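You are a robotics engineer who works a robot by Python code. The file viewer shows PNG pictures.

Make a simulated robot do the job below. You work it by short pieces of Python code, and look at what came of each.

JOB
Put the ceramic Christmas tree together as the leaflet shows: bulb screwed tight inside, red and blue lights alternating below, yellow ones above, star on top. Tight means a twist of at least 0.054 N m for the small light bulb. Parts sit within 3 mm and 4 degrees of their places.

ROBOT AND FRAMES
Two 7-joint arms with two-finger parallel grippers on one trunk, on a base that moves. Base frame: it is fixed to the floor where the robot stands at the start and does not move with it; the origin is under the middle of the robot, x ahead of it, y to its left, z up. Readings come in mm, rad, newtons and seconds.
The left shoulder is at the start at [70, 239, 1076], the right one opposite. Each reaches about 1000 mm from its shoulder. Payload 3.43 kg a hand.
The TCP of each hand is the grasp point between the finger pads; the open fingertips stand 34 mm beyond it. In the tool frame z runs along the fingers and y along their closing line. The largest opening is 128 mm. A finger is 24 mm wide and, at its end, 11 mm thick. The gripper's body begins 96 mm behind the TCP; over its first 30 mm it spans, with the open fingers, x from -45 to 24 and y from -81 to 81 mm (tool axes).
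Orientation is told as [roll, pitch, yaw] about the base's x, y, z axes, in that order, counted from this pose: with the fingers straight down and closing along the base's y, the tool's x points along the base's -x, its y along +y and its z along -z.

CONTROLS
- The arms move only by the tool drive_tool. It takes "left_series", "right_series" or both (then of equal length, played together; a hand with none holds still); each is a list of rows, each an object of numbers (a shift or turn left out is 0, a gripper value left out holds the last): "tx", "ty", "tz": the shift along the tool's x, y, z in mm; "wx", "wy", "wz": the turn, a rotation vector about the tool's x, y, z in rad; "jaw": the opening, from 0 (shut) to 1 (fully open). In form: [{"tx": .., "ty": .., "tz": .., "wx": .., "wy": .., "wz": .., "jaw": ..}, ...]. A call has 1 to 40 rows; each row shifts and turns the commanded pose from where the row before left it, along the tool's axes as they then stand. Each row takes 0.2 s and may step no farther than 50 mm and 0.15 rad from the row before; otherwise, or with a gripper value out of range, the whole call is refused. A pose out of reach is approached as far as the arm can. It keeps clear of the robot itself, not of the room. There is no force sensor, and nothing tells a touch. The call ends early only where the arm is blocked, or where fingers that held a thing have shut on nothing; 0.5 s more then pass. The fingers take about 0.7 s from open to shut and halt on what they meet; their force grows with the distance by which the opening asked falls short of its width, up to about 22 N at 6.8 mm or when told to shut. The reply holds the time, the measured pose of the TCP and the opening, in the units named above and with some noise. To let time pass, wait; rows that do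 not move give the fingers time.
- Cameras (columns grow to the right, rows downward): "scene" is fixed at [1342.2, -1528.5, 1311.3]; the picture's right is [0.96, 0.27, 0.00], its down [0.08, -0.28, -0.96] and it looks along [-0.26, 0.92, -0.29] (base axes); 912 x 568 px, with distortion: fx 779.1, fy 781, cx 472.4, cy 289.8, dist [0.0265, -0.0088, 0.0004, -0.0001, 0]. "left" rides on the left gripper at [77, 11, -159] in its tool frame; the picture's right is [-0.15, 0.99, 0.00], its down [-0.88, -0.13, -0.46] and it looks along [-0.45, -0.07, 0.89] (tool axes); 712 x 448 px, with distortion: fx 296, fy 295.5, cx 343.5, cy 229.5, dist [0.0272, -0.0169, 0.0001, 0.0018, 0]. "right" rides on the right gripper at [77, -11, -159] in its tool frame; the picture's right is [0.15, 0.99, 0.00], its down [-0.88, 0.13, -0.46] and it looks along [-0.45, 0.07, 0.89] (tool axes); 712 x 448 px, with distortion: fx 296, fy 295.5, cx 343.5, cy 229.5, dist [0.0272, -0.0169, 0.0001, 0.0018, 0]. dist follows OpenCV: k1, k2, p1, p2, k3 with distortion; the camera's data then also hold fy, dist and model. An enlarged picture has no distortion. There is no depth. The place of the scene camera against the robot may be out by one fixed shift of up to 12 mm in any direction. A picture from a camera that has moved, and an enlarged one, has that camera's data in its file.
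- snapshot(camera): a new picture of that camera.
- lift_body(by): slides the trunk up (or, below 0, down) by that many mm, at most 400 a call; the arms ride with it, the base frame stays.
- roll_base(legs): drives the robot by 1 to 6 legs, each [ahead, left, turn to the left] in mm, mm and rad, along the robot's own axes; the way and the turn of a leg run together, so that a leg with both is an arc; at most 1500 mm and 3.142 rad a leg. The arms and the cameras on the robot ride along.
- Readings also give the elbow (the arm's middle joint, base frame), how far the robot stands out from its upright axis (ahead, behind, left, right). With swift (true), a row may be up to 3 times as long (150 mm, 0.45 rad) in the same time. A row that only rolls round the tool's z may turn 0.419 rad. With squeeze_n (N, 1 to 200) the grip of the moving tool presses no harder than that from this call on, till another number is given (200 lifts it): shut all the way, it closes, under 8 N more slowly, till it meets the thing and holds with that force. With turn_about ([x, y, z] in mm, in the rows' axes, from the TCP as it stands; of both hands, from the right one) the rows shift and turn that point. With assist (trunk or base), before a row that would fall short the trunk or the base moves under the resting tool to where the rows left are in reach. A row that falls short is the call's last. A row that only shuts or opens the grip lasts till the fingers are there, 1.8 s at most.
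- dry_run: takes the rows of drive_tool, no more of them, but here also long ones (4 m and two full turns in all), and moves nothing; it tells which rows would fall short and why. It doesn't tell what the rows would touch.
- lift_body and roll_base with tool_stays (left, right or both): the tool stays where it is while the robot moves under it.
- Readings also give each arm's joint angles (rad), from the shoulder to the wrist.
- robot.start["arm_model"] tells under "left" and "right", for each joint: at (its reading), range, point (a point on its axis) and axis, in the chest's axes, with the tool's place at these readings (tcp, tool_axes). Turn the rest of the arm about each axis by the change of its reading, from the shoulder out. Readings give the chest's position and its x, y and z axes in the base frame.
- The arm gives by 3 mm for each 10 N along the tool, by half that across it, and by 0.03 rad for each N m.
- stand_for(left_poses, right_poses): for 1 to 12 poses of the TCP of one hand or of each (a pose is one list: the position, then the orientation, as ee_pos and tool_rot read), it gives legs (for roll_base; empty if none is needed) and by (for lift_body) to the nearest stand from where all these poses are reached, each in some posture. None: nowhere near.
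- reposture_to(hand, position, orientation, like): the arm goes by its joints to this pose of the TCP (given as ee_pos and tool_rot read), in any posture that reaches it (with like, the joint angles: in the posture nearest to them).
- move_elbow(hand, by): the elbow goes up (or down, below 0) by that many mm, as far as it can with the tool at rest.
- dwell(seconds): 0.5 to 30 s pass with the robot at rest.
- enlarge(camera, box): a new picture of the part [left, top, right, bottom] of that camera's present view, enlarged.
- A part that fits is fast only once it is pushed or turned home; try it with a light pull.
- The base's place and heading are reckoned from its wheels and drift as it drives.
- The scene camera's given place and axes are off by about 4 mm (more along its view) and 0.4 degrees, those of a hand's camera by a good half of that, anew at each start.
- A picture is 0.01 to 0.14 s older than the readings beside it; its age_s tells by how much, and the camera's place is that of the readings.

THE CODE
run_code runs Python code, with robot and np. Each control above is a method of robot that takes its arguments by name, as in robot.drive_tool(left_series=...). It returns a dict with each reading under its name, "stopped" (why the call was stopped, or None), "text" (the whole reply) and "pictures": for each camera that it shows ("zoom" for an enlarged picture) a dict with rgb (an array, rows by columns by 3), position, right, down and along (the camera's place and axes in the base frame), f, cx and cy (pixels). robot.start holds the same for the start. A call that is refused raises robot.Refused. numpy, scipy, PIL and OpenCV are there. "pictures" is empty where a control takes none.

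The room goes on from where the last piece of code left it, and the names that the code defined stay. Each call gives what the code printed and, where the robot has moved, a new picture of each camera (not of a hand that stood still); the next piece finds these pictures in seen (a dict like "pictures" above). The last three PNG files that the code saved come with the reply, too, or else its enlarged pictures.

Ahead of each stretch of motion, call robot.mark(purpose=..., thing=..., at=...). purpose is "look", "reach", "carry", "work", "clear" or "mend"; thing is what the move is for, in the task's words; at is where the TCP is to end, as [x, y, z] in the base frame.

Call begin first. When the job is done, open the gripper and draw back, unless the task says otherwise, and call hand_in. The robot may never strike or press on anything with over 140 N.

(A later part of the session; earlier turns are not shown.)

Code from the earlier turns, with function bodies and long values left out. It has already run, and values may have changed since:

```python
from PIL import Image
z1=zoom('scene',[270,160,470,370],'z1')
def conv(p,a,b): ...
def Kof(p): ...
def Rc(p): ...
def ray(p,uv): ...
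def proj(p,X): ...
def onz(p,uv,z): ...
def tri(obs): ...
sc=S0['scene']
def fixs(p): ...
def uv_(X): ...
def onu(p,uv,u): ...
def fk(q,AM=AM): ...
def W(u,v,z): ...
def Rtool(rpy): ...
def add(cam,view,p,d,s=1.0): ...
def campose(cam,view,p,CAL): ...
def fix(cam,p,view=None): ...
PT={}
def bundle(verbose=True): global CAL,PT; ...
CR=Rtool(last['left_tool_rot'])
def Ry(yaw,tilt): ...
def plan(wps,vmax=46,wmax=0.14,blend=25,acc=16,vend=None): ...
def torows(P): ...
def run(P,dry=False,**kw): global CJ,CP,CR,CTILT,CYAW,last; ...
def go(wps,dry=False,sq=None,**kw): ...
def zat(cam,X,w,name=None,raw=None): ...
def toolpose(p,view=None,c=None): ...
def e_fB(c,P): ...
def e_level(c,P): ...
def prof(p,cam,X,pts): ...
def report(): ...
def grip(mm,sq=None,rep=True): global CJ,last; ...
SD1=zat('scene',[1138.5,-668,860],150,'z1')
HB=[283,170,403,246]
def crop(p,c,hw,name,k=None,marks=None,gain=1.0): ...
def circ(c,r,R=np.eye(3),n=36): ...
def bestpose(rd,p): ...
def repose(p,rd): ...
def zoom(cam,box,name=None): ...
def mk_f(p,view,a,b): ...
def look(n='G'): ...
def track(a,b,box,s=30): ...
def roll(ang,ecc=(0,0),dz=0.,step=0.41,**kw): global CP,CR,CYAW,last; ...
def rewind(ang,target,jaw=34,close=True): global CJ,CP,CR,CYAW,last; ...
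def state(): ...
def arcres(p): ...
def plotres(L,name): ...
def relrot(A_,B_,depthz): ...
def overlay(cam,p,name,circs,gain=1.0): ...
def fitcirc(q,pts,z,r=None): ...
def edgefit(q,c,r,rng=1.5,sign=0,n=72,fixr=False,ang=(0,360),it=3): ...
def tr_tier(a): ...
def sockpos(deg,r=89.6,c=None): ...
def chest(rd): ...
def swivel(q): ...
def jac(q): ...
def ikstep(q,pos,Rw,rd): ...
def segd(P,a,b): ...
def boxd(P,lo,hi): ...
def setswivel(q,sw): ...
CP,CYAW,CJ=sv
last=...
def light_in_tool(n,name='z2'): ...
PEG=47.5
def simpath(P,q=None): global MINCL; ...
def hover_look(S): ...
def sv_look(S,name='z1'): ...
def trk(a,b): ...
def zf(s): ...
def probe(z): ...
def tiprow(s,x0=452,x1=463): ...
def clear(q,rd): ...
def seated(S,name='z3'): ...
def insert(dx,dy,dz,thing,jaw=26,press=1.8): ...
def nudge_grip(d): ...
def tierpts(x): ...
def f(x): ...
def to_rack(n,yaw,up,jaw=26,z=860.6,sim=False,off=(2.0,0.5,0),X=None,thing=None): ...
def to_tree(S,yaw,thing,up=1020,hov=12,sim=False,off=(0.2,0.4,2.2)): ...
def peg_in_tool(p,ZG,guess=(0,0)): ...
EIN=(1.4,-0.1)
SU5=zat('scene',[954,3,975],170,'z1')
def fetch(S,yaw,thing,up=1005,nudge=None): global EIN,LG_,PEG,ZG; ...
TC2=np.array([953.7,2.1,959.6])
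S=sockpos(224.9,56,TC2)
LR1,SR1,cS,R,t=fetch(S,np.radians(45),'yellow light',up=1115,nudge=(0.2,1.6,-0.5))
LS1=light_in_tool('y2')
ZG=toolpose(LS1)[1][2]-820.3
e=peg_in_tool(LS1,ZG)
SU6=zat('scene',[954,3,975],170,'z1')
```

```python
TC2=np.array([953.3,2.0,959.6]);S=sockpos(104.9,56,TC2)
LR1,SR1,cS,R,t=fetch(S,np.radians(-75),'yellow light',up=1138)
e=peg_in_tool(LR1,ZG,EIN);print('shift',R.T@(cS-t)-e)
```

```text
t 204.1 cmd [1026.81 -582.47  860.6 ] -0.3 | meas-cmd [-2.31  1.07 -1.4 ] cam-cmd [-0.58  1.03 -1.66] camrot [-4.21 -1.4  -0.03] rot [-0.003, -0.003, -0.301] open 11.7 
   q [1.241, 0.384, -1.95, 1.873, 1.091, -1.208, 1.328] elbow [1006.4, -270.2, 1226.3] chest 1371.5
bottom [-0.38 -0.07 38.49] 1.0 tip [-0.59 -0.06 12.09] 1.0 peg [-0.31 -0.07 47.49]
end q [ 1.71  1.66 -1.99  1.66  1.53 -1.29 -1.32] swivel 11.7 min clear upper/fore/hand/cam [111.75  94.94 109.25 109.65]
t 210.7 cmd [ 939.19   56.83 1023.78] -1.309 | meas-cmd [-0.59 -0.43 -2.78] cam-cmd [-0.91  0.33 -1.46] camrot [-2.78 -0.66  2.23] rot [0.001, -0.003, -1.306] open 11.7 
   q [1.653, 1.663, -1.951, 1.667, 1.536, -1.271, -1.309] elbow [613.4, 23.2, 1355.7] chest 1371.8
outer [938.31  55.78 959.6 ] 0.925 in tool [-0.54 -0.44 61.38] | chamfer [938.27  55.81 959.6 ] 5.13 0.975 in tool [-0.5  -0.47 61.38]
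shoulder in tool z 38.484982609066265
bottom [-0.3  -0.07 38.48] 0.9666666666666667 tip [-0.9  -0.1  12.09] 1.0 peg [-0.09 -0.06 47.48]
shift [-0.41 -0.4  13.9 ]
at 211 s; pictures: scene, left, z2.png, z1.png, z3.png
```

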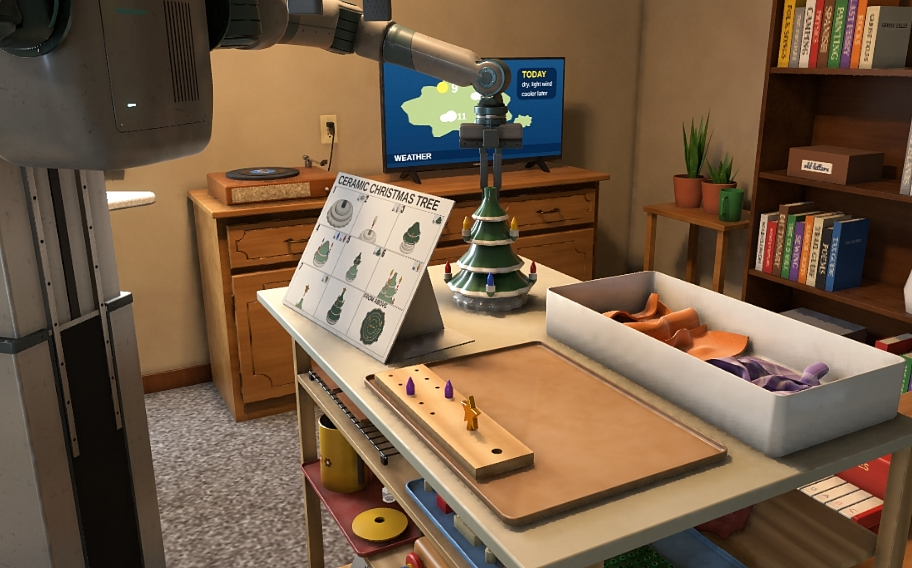

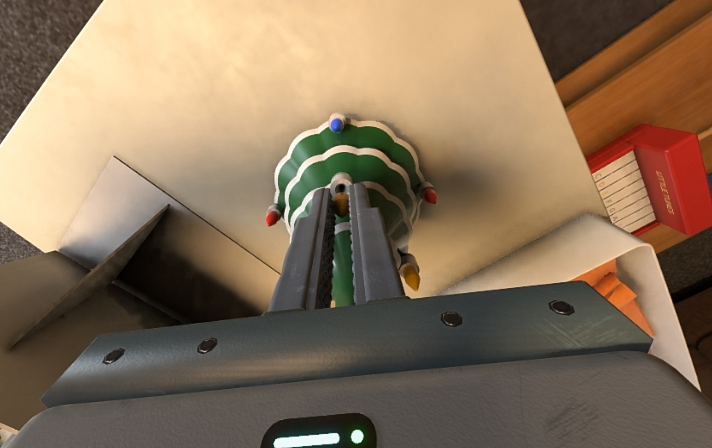

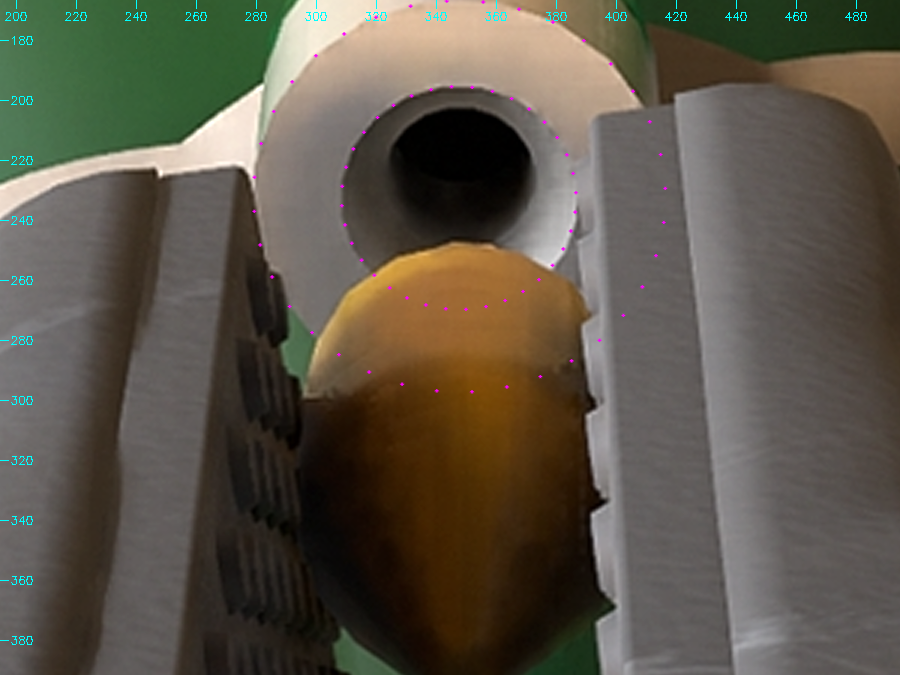

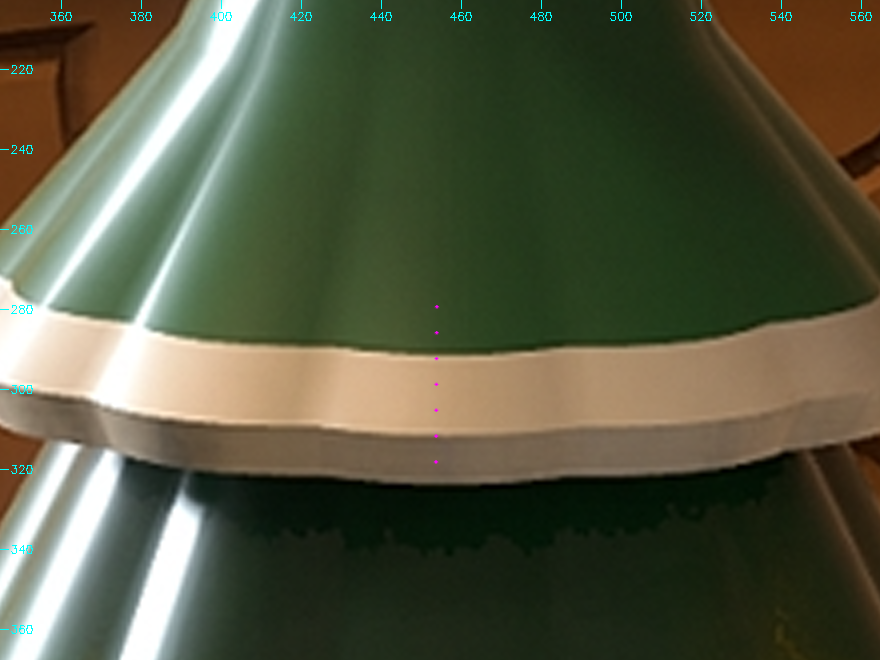

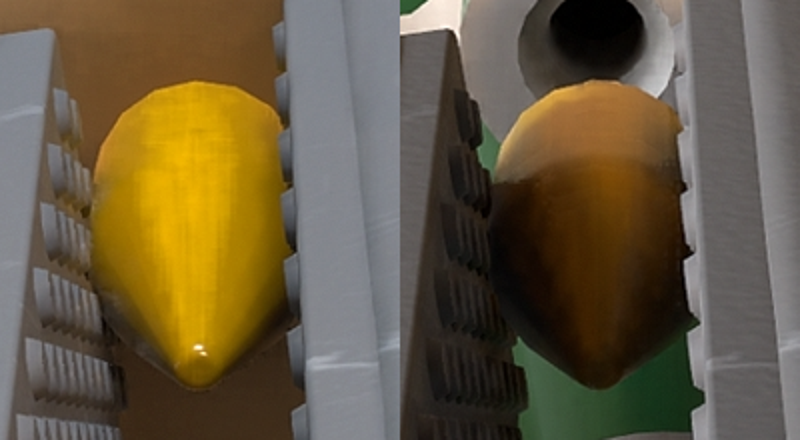

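```python
insert(0.1,-0.4,21.8,'yellow light',press=0.0)
STC=(PT['st1']+PT['st2'])/2;print(STC,np.linalg.norm(PT['st1']-PT['st2']))
ST_=zat('scene',STC-[0,0,25],110,'z1')
# outline of the star's front face, in the plane through st1 and st3
qs=fix('scene',SD1);n_=np.cross((PT['st3']-PT['st1'])*[1,1,0],[0,0,1]);n_/=np.linalg.norm(n_);u_=np.cross([0,0,1],n_)
for uv in [(295,108),(249,142),(342,219),(267,260),(325,313),(307,186),(281,163),(271,205),(314,243),(291,253)]:
    o,v=ray(qs,uv);Y=o+v*((PT['st1']-o)@n_)/(v@n_);print(uv,round((Y-PT['st1'])@u_,1),round(Y[2],1))
prof(SD1,'scene',STC,[(281,308),(324,308)]);print(np.degrees(np.arctan2(u_[1],u_[0])))
```

```text
t 212.3 cmd [ 938.78   56.82 1001.98] -1.309 | meas-cmd [-0.58 -0.52 -1.78] cam-cmd [-0.51 -0.04 -1.08] camrot [-2.59 -0.15  1.85] rot [0.001, -0.003, -1.306] open 11.7 
   q [1.616, 1.646, -1.981, 1.651, 1.539, -1.204, -1.309] elbow [619.8, 22.8, 1354.1] chest 1371.8
shoulder above socket 1.94
t 212.8 cmd [ 938.78   56.82 1001.98] -1.309 | meas-cmd [-0.48 -0.72 -1.98] cam-cmd [-0.59 -0.71 -2.05] camrot [-3.12  1.03 -7.07] rot [-0.002, -0.003, -1.317] open 25.6 
   q [1.616, 1.646, -1.981, 1.649, 1.539, -1.204, -1.318] elbow [619.8, 22.8, 1354.1] chest 1371.8
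socket [-0.44 -0.1  40.03] 0.95
bottom [-0.4  -0.41 40.04] 0.9 tip [-1.   -0.1  13.64] 0.95 peg [-0.19 -0.52 49.03]
off 0.48496290280776355
[1090.39 -613.73  868.59] 7.169013601756949
(295, 108) -0.6 869.5
(249, 142) 21.2 852.4
(342, 219) -22.0 852.0
(267, 260) 12.9 827.0
(325, 313) -14.2 826.1
(307, 186) -6.1 853.1
(281, 163) 6.0 853.6
(271, 205) 10.8 841.4
(314, 243) -9.2 840.8
(291, 253) 1.5 833.7
(281, 308) r -6.03 z 820.01
(324, 308) r 3.5 z 819.98
134.61148695464755
at 213 s; pictures: scene, left, z2.png, z1.png
```

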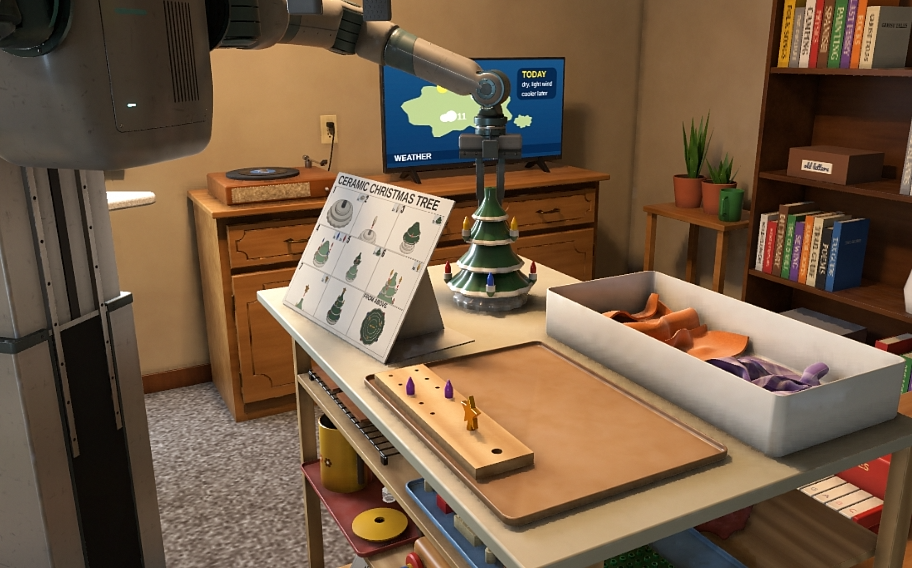

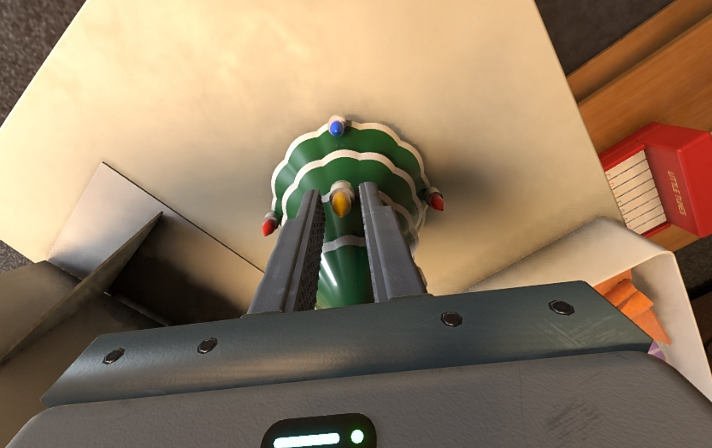

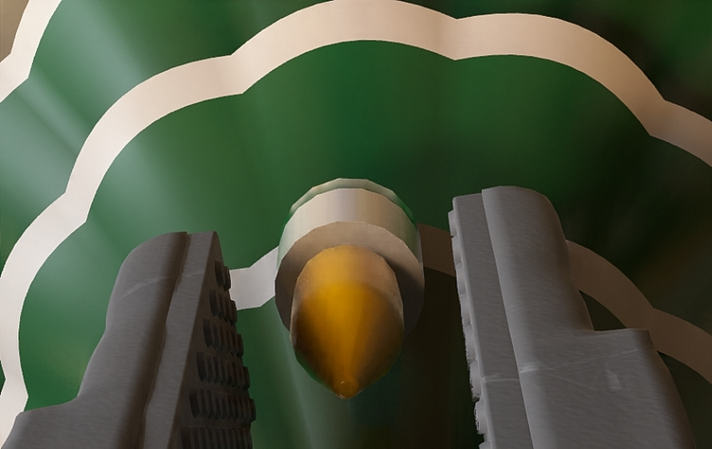

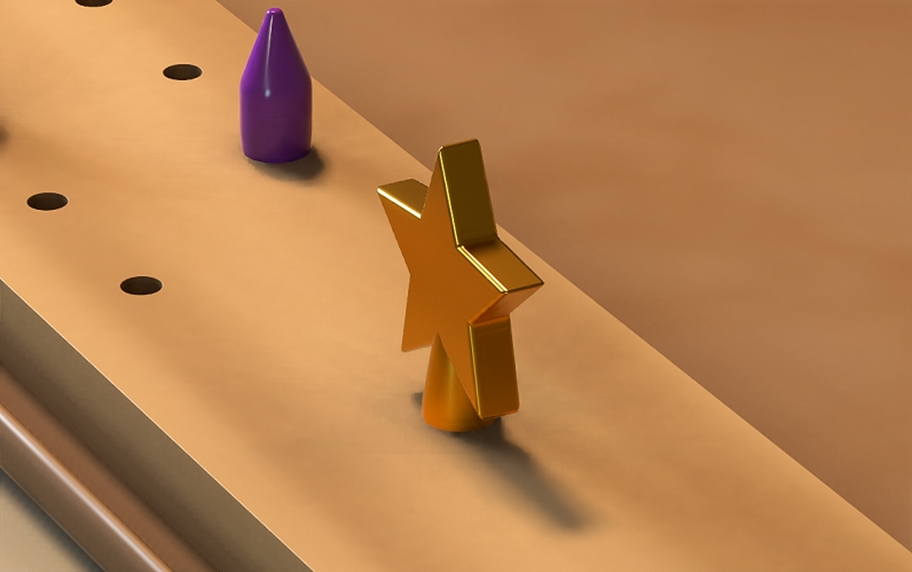

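```python
to_rack(None,np.radians(-45.2),1125,jaw=26,z=873.8,off=(1.7,0.3,0),X=STC,thing='star')
LT1=zoom('left',[283,160,403,236],'z2');ST1=zat('scene',STC-[0,0,25],130,'z1')
q=fix('left',LT1);R,t=toolpose(LT1);print(t,proj(q,[t+R@[x,y,t[2]-z] for x,y,z in [(0,-3.7,869),(0,3.7,869),(21.5,-3.7,852.3),(21.5,3.7,852.3)]]))
```

```text
end q [ 1.28  0.29 -1.89  1.65  1.24 -1.21  0.66] swivel 7.1 min clear upper/fore/hand/cam [117.78 119.38  93.43 103.51]
t 219.2 cmd [1092.09 -613.43  873.8 ] -0.789 | meas-cmd [-1.99 -0.37 -3.1 ] cam-cmd [-1.89 -0.56 -2.15] camrot [ 2.37  0.09 -3.87] rot [0.004, 0.002, -0.792] open 25.6 
   q [1.297, 0.286, -1.927, 1.665, 1.237, -1.18, 0.691] elbow [1023.9, -310.9, 1241.2] chest 1371.2
[1090.12 -613.85  870.59] [[311.53 373.57]
 [384.27 363.79]
 [282.23 118.52]
 [352.82 108.31]]
at 219 s; pictures: scene, left, z2.png, z1.png
```

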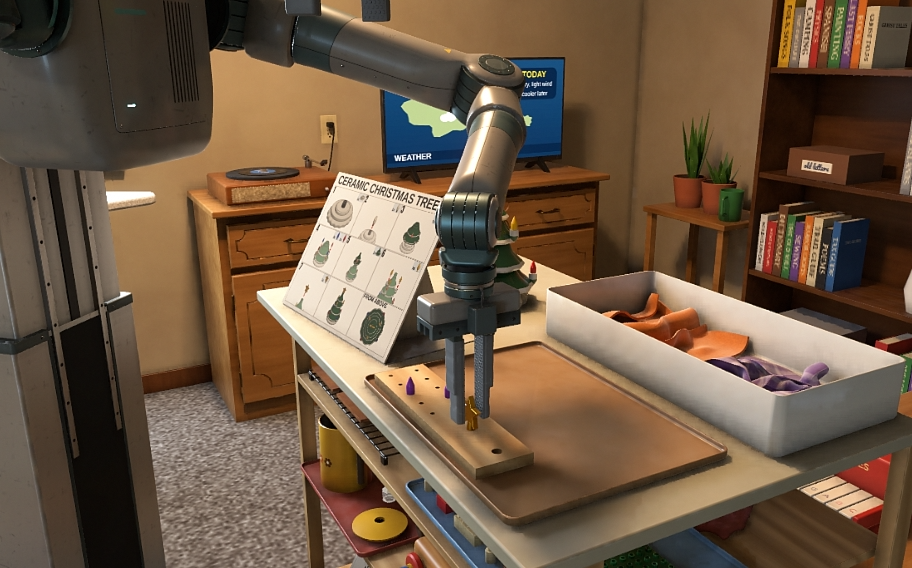

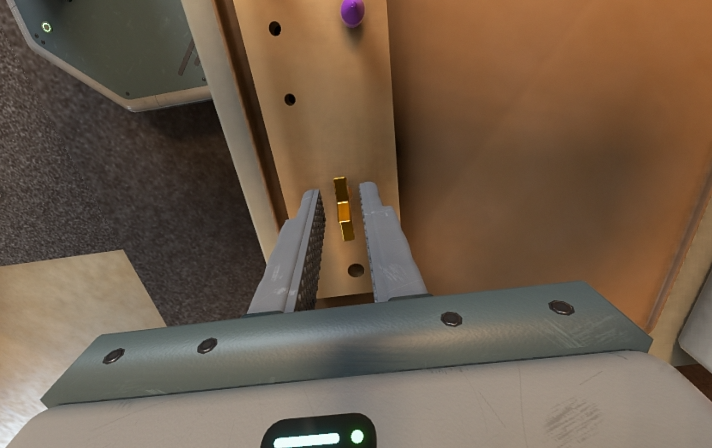

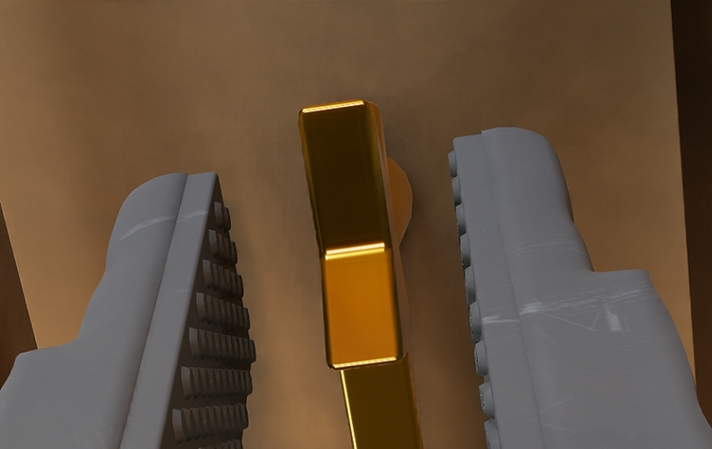

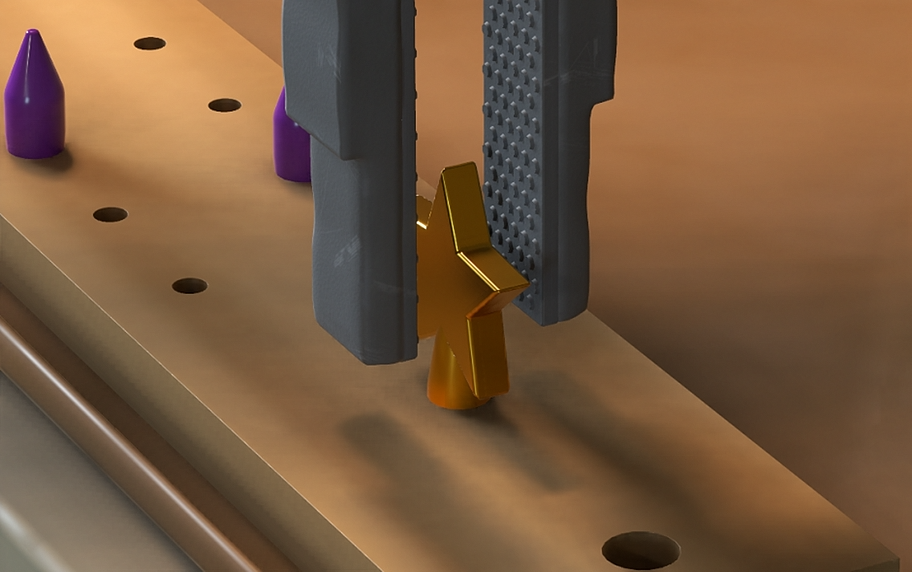

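```python
nudge_grip(np.array([0,1.6,-0.5]));assert 4<last['left_opening']<9
LT2=zoom('left',[283,140,403,216],'z3');ZG=toolpose(LT2)[1][2]-820.3;PEG=ZG+15;EIN=(0,0)
S=np.array([953.3,2.0,1040.0])
to_tree(S,np.radians(-45.0),'star',up=1165,hov=13,off=(0.0,0.3,2.2))
LT3=zoom('left',[283,140,403,216],'z2');ST2=zat('scene',S+[0,0,30],130,'z1');print(ZG)
```

```text
t 220.0 cmd [1093.22 -612.3   874.3 ] -0.789 | meas-cmd [-1.42 -0.5  -3.6 ] cam-cmd [-0.98  1.08 -2.99] camrot [ 3.45  1.66 -3.96] rot [0.004, 0.004, -0.792] open 7.6 
   q [1.297, 0.29, -1.927, 1.665, 1.241, -1.18, 0.688] elbow [1027.1, -307.3, 1243.5] chest 1371.2
end q [ 1.83  1.67 -1.83  1.83  1.55 -1.57 -0.63] swivel -0.9 min clear upper/fore/hand/cam [132.12 132.2  109.76 131.44]
t 226.3 cmd [ 953.3    2.3 1120.4] -0.785 | meas-cmd [-0.5 -0.7 -2.5] cam-cmd [ 0.23 -0.03 -0.15] camrot [ 1.21 -0.55 -8.46] rot [0.002, 0.002, -0.792] open 7.6 
   q [1.765, 1.674, -1.785, 1.847, 1.545, -1.552, -0.627] elbow [612.3, 21.3, 1360.1] chest 1371.5
50.20223871618714
at 226 s; pictures: scene, left, z3.png, z2.png, z1.png
```

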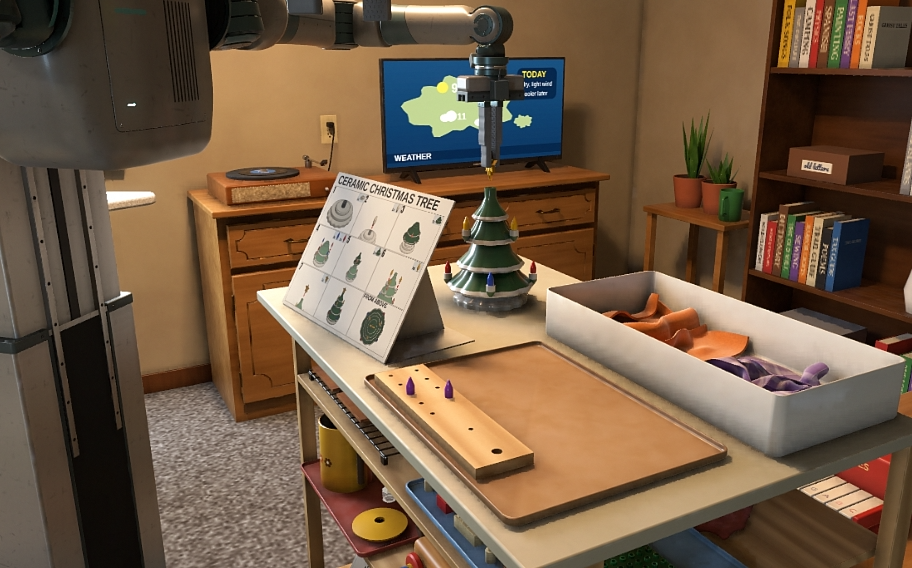

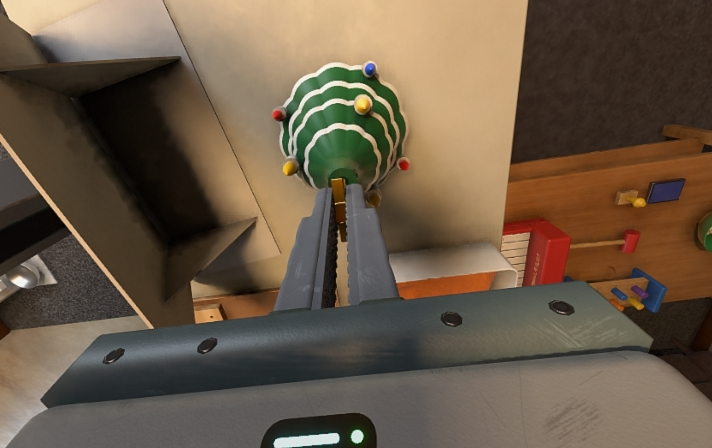

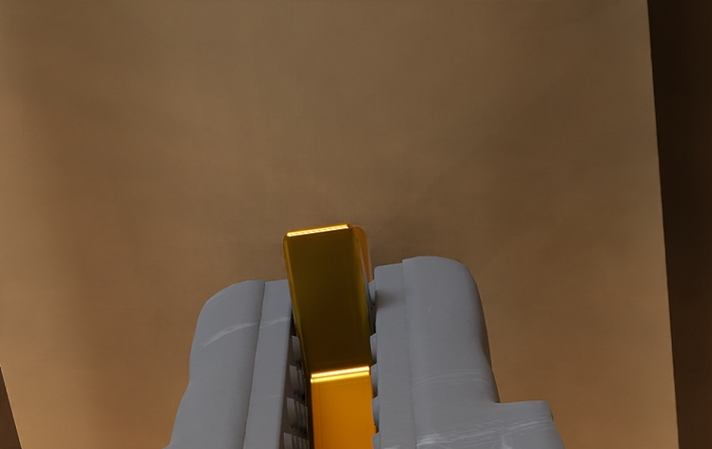

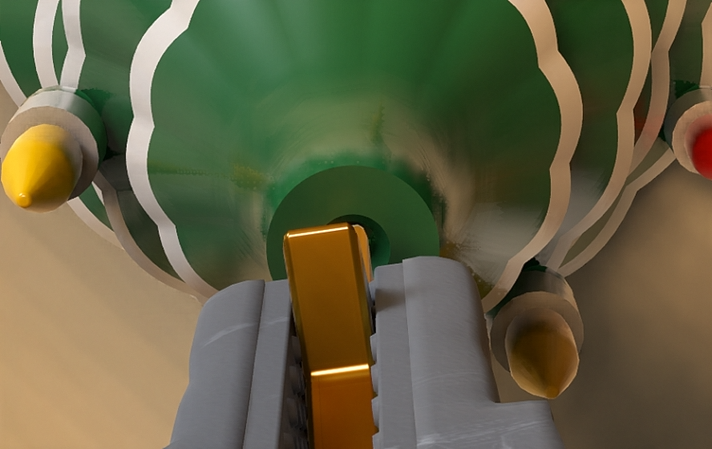

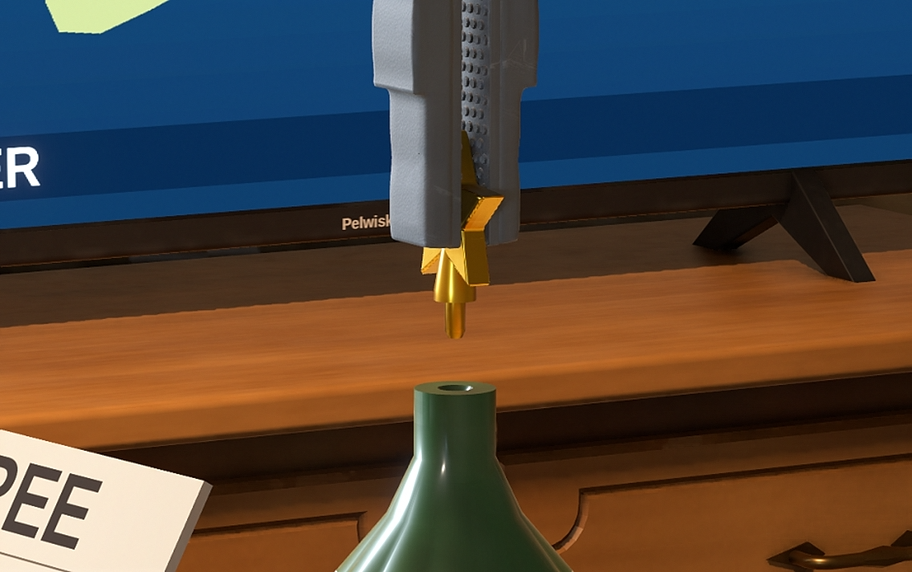

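```python
q=fix('left',LT3);R,t=toolpose(LT3);a0=np.degrees(CYAW)+180
prof(ST2,'scene',S,[(455,300),(455,337),(455,388)])
zt=ZG+(388-300)*0.297
c,r_,ok=edgefit(q,t+R@[0,0,zt],12.1,rng=2,ang=(a0-85,a0+85),n=40);print(R.T@(c-t),r_,ok)
q2=fix('left',LT2);R2,t2=toolpose(LT2);print('arm tip in tool',R2.T@(onz(q2,(317.5,229),852.3)-t2), track(LT2,LT3,(283,224,352,245),8))
LT4=zoom('left',[283,175,403,251],'z2');q4=fix('left',LT4)
print(proj(q4,[t+R@[0,y,ZG-48.7] for y in (-3.8,3.8)]))
crop(ST2,(455,350),80,'z1')
```

```text
(455, 300) r -0.13 z 1065.76
(455, 337) r -0.07 z 1055.03
(455, 388) r 0.01 z 1040.18
[ 0.13  0.26 76.34] 12.028028495546552 1.0
arm tip in tool [21.75  0.04 18.29] [0.84 1.33 0.78]
[[310.64 285.25]
 [385.21 275.22]]
at 226 s; pictures: z2.png, z1.png
```

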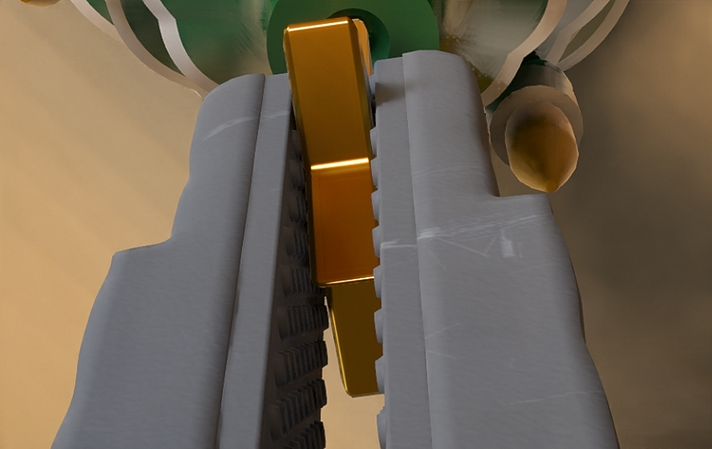

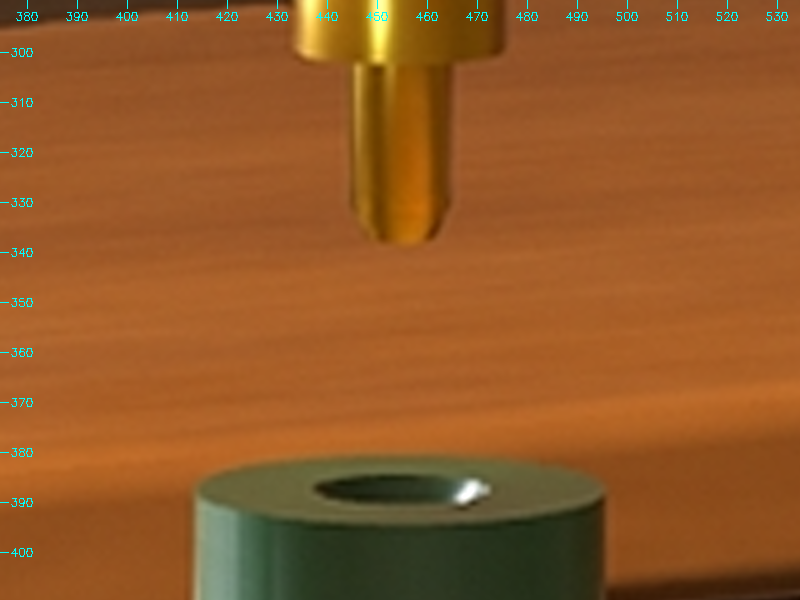

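```python
P1=CP+CR@[0,0.15,0]
robot.mark(purpose='carry',thing='star',at=(P1-[0,0,25.6]).tolist())
go([(P1-[0,0,6],CYAW+0.006,None),(P1-[0,0,28.3],None,None)],vmax=5,acc=3,blend=2)
ST3=zat('scene',S+[0,0,30],130);crop(ST3,(455,350),80,'z1');print(track(ST2,ST3,(418,245,492,300),100)*[.287,.291,1],track(ST2,ST3,(400,420,510,500),10)*[.287,.291,1])
```

```text
t 228.0 cmd [ 953.41    2.41 1092.1 ] -0.779 | meas-cmd [-0.31 -0.01 -0.6 ] cam-cmd [ 0.77 -0.26  2.1 ] camrot [ 1.96 -0.6  -2.55] rot [0.0, 0.003, -0.781] open 7.6 
   q [1.717, 1.667, -1.819, 1.836, 1.529, -1.473, -0.62] elbow [612.7, 25.0, 1360.0] chest 1371.9
[-0.15 26.06  0.8 ] [0.03 0.11 1.  ]
at 228 s; pictures: scene, left, z1.png
```

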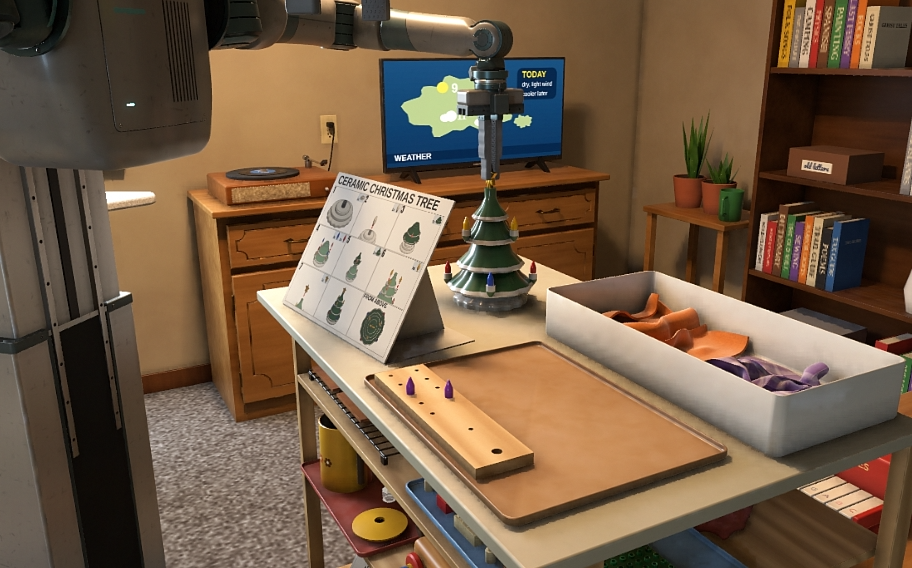

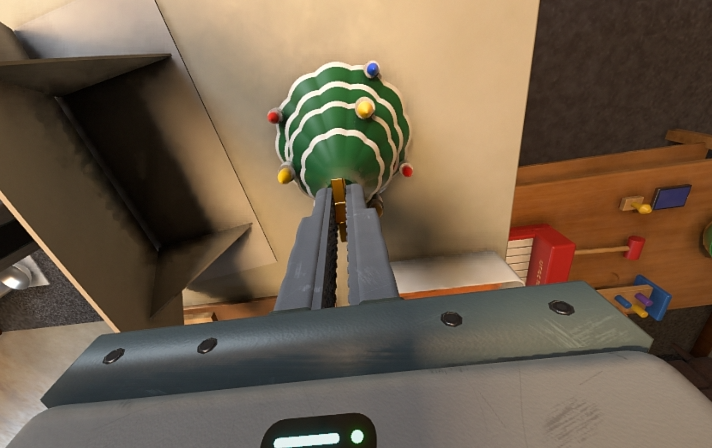

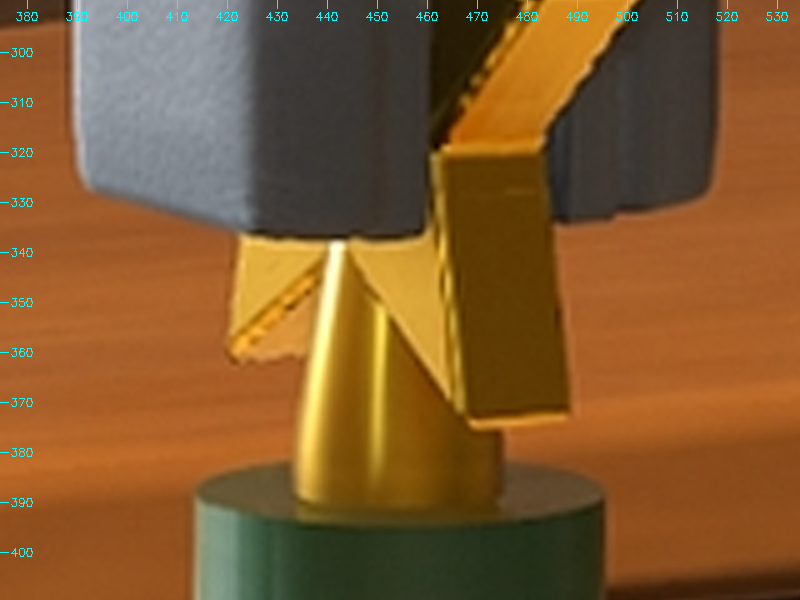

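```python
robot.mark(purpose='clear',thing='star',at=[1005,-62,1245])
run(np.array([[*(CP+[0,0,1.2]),CYAW,0],[*(CP+[0,0,1.2]),CYAW,40]]))
P=plan([([CP[0],CP[1],1175],None,70),([1005,-62,1245],None,128)],blend=40,acc=10,vmax=35);simpath(P);run(P)
SF_=zat('scene',[954,3,950],270,'z1');LF_=zat('left',[953.5,2.5,900],190,'z2');SF2=zat('scene',[954,3,1020],140,'z3')
SL_=zoom('scene',[270,160,470,370]);print('leaflet',track(z1,SL_,(380,60,640,300),8))
full=robot.snapshot(camera='scene')['pictures']['scene'];print('box',track(sc,full,(700,330,890,460),6),'tray',track(sc,full,(460,470,620,535),6))
```

```text
t 229.3 cmd [ 953.41    2.41 1093.3 ] -0.779 | meas-cmd [ 1.09  0.49 -2.7 ] cam-cmd [ 0.73  0.48 -3.2 ] camrot [-2.37  3.09 -1.92] rot [-0.001, 0.002, -0.782] open 39.8 
   q [1.716, 1.667, -1.822, 1.836, 1.529, -1.47, -0.62] elbow [612.7, 25.0, 1360.0] chest 1371.8
end q [ 1.89  1.48 -1.61  1.83  1.67 -1.84 -0.42] swivel -10.8 min clear upper/fore/hand/cam [234.45 246.1  187.54 269.27]
t 231.6 cmd [1005.  -62. 1245.] -0.779 | meas-cmd [-3.1  0.  -3.3] cam-cmd [-1.33  0.48 -2.41] camrot [-0.04 -5.98 -3.5 ] rot [0.003, -0.002, -0.781] open 127.7 
   q [1.943, 1.501, -1.67, 1.855, 1.67, -1.817, -0.428] elbow [682.2, 20.3, 1389.9] chest 1372.1
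leaflet [0.04 0.01 0.95]
box [ 0.1  -0.01  0.97] tray [ 0.17 -0.03  0.98]
at 232 s; pictures: scene, left, z1.png, z2.png, z3.png
```

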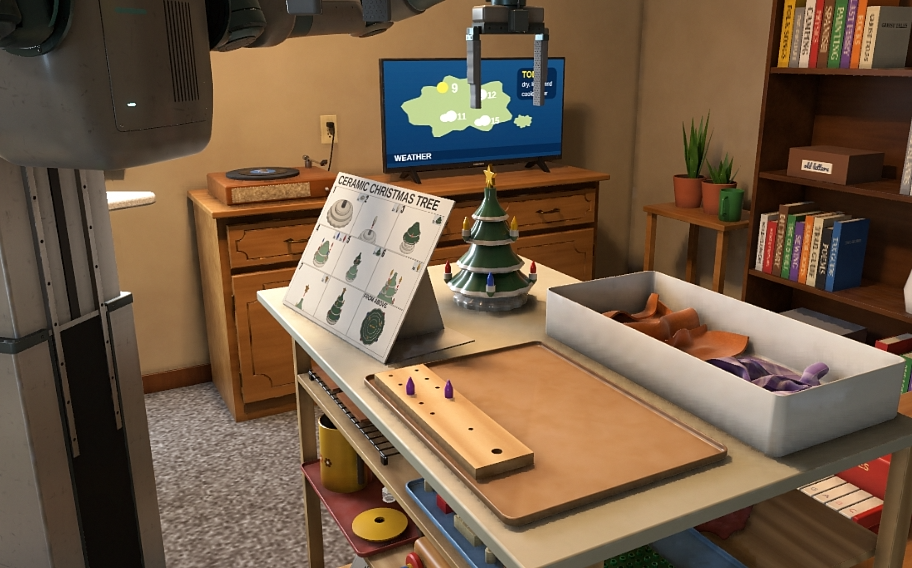

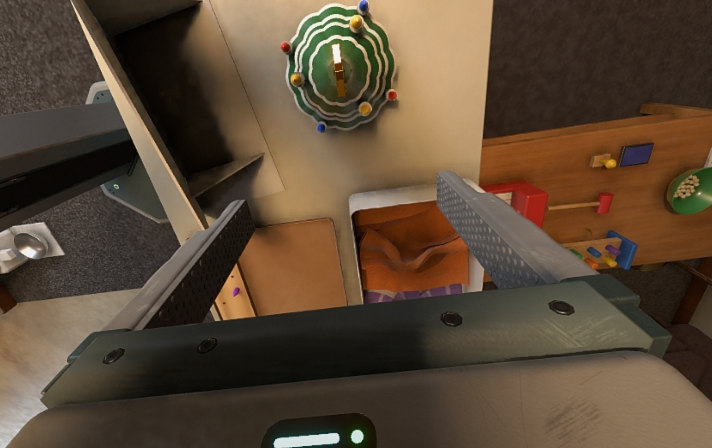

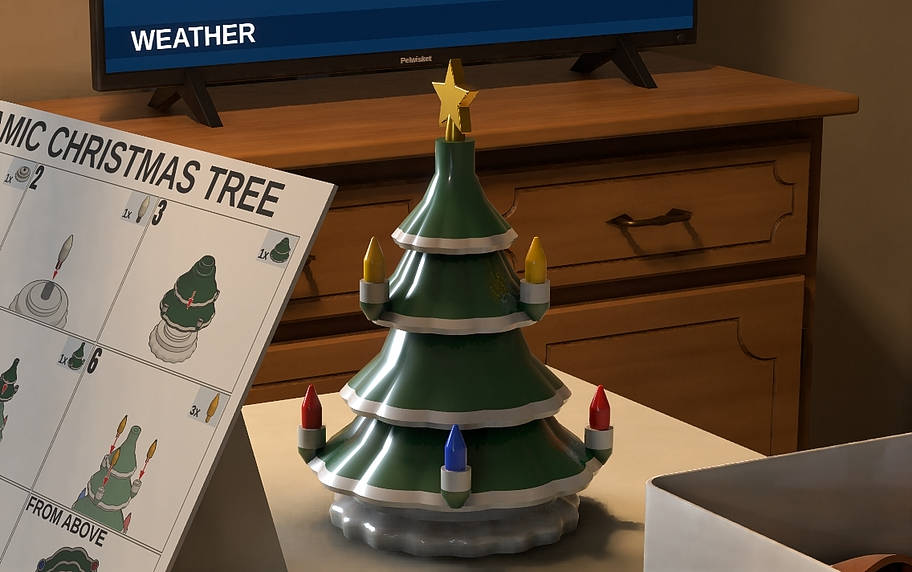

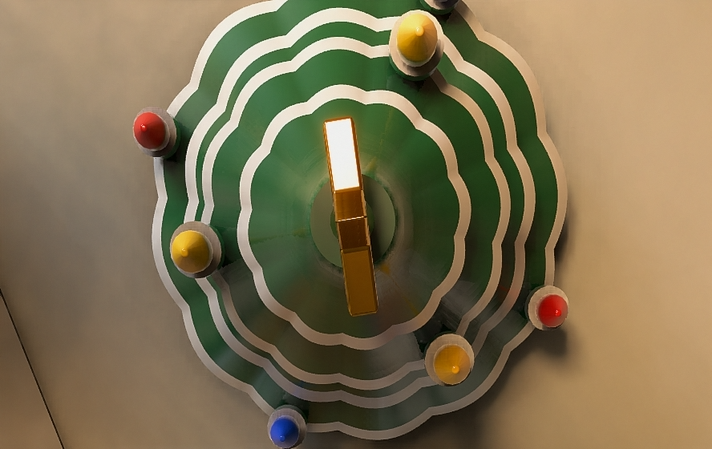

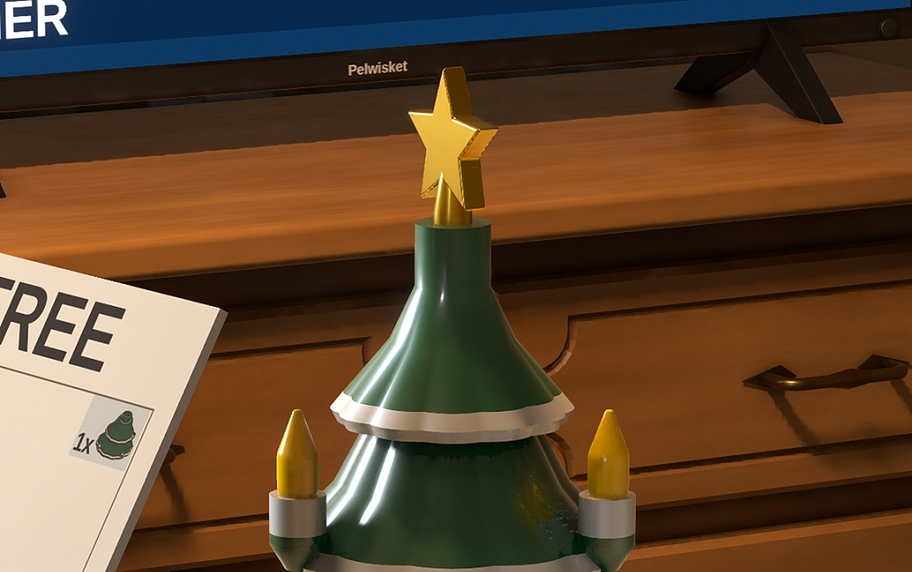

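```python
q=fix('left',LF_);c=onz(q,(351.5,219.5),1088.7);print('star top',c)
a=onz(q,(338,119),1072);b=onz(q,(364,315),1072);print('star plane',np.degrees(np.arctan2(*(b-a)[[1,0]])))
for n,uv,z,w in [('red',(146,131),886,195),('red',(553,314),886,15),('blue',(284,433),886,285),('yellow',(418,34),986,105),('yellow',(185,252),986,225),('yellow',(454,369),986,345)]:
    X=onz(q,uv,z)-c;print(n,round(np.hypot(*X[:2]),1),round(np.degrees(np.arctan2(X[1],X[0]))%360,1),w)
LF2=zoom('left',[295,0,415,76],'z2')
```

```text
star top [ 952.15    1.42 1088.7 ]
star plane -45.14571343030935
red 88.8 194.8 195
red 88.8 15.1 15
blue 86.7 284.9 285
yellow 55.0 105.7 105
yellow 56.6 225.1 225
yellow 56.0 344.3 345
at 232 s; pictures: z2.png
```

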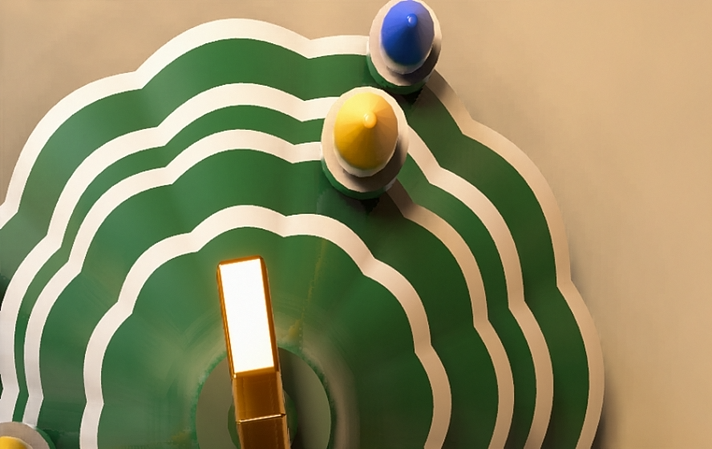

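```python
Sx=sockpos(-75.2);p=zat('left',Sx,100);q=fix('left',p)
tip=onz(fix('left',LF_),(284,433),886)
c,r_,ok=edgefit(q,[tip[0],tip[1],859.8],9,rng=1.6,fixr=True);print('socket',c,ok,'tip',tip,'offset',(tip-c)[:2])
crop(p,proj(q,c)[0],60,'z1',marks=np.r_[proj(q,circ(c,9)),proj(q,circ(c+[0,0,13],6.5)),proj(q,c+[0,0,26.3])],gain=1.4)
```

```text
socket [974.8 -82.7 859.8] 0.5833333333333334 tip [974.48 -82.33 886.  ] offset [-0.32  0.37]
at 232 s; pictures: z1.png
```

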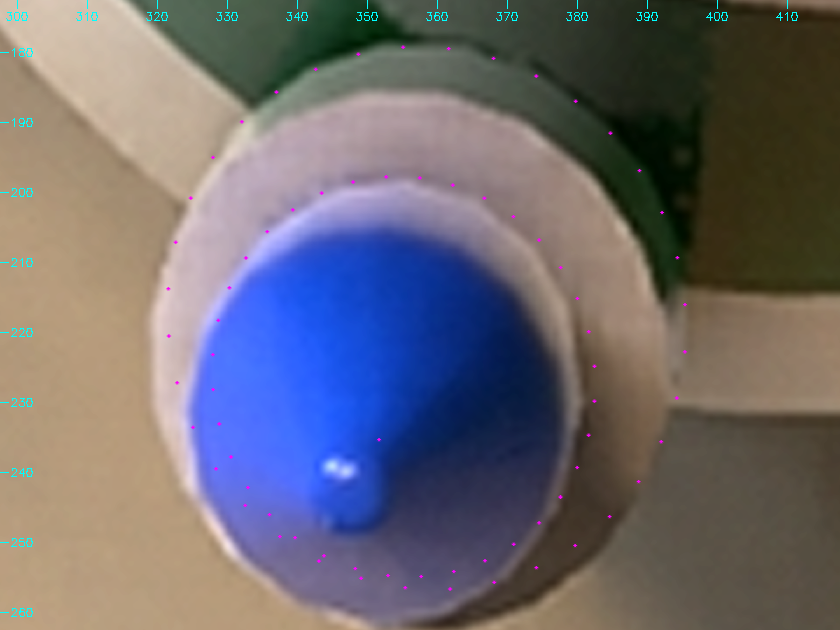

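Request:
hand_in()

```text
Handed in.
```

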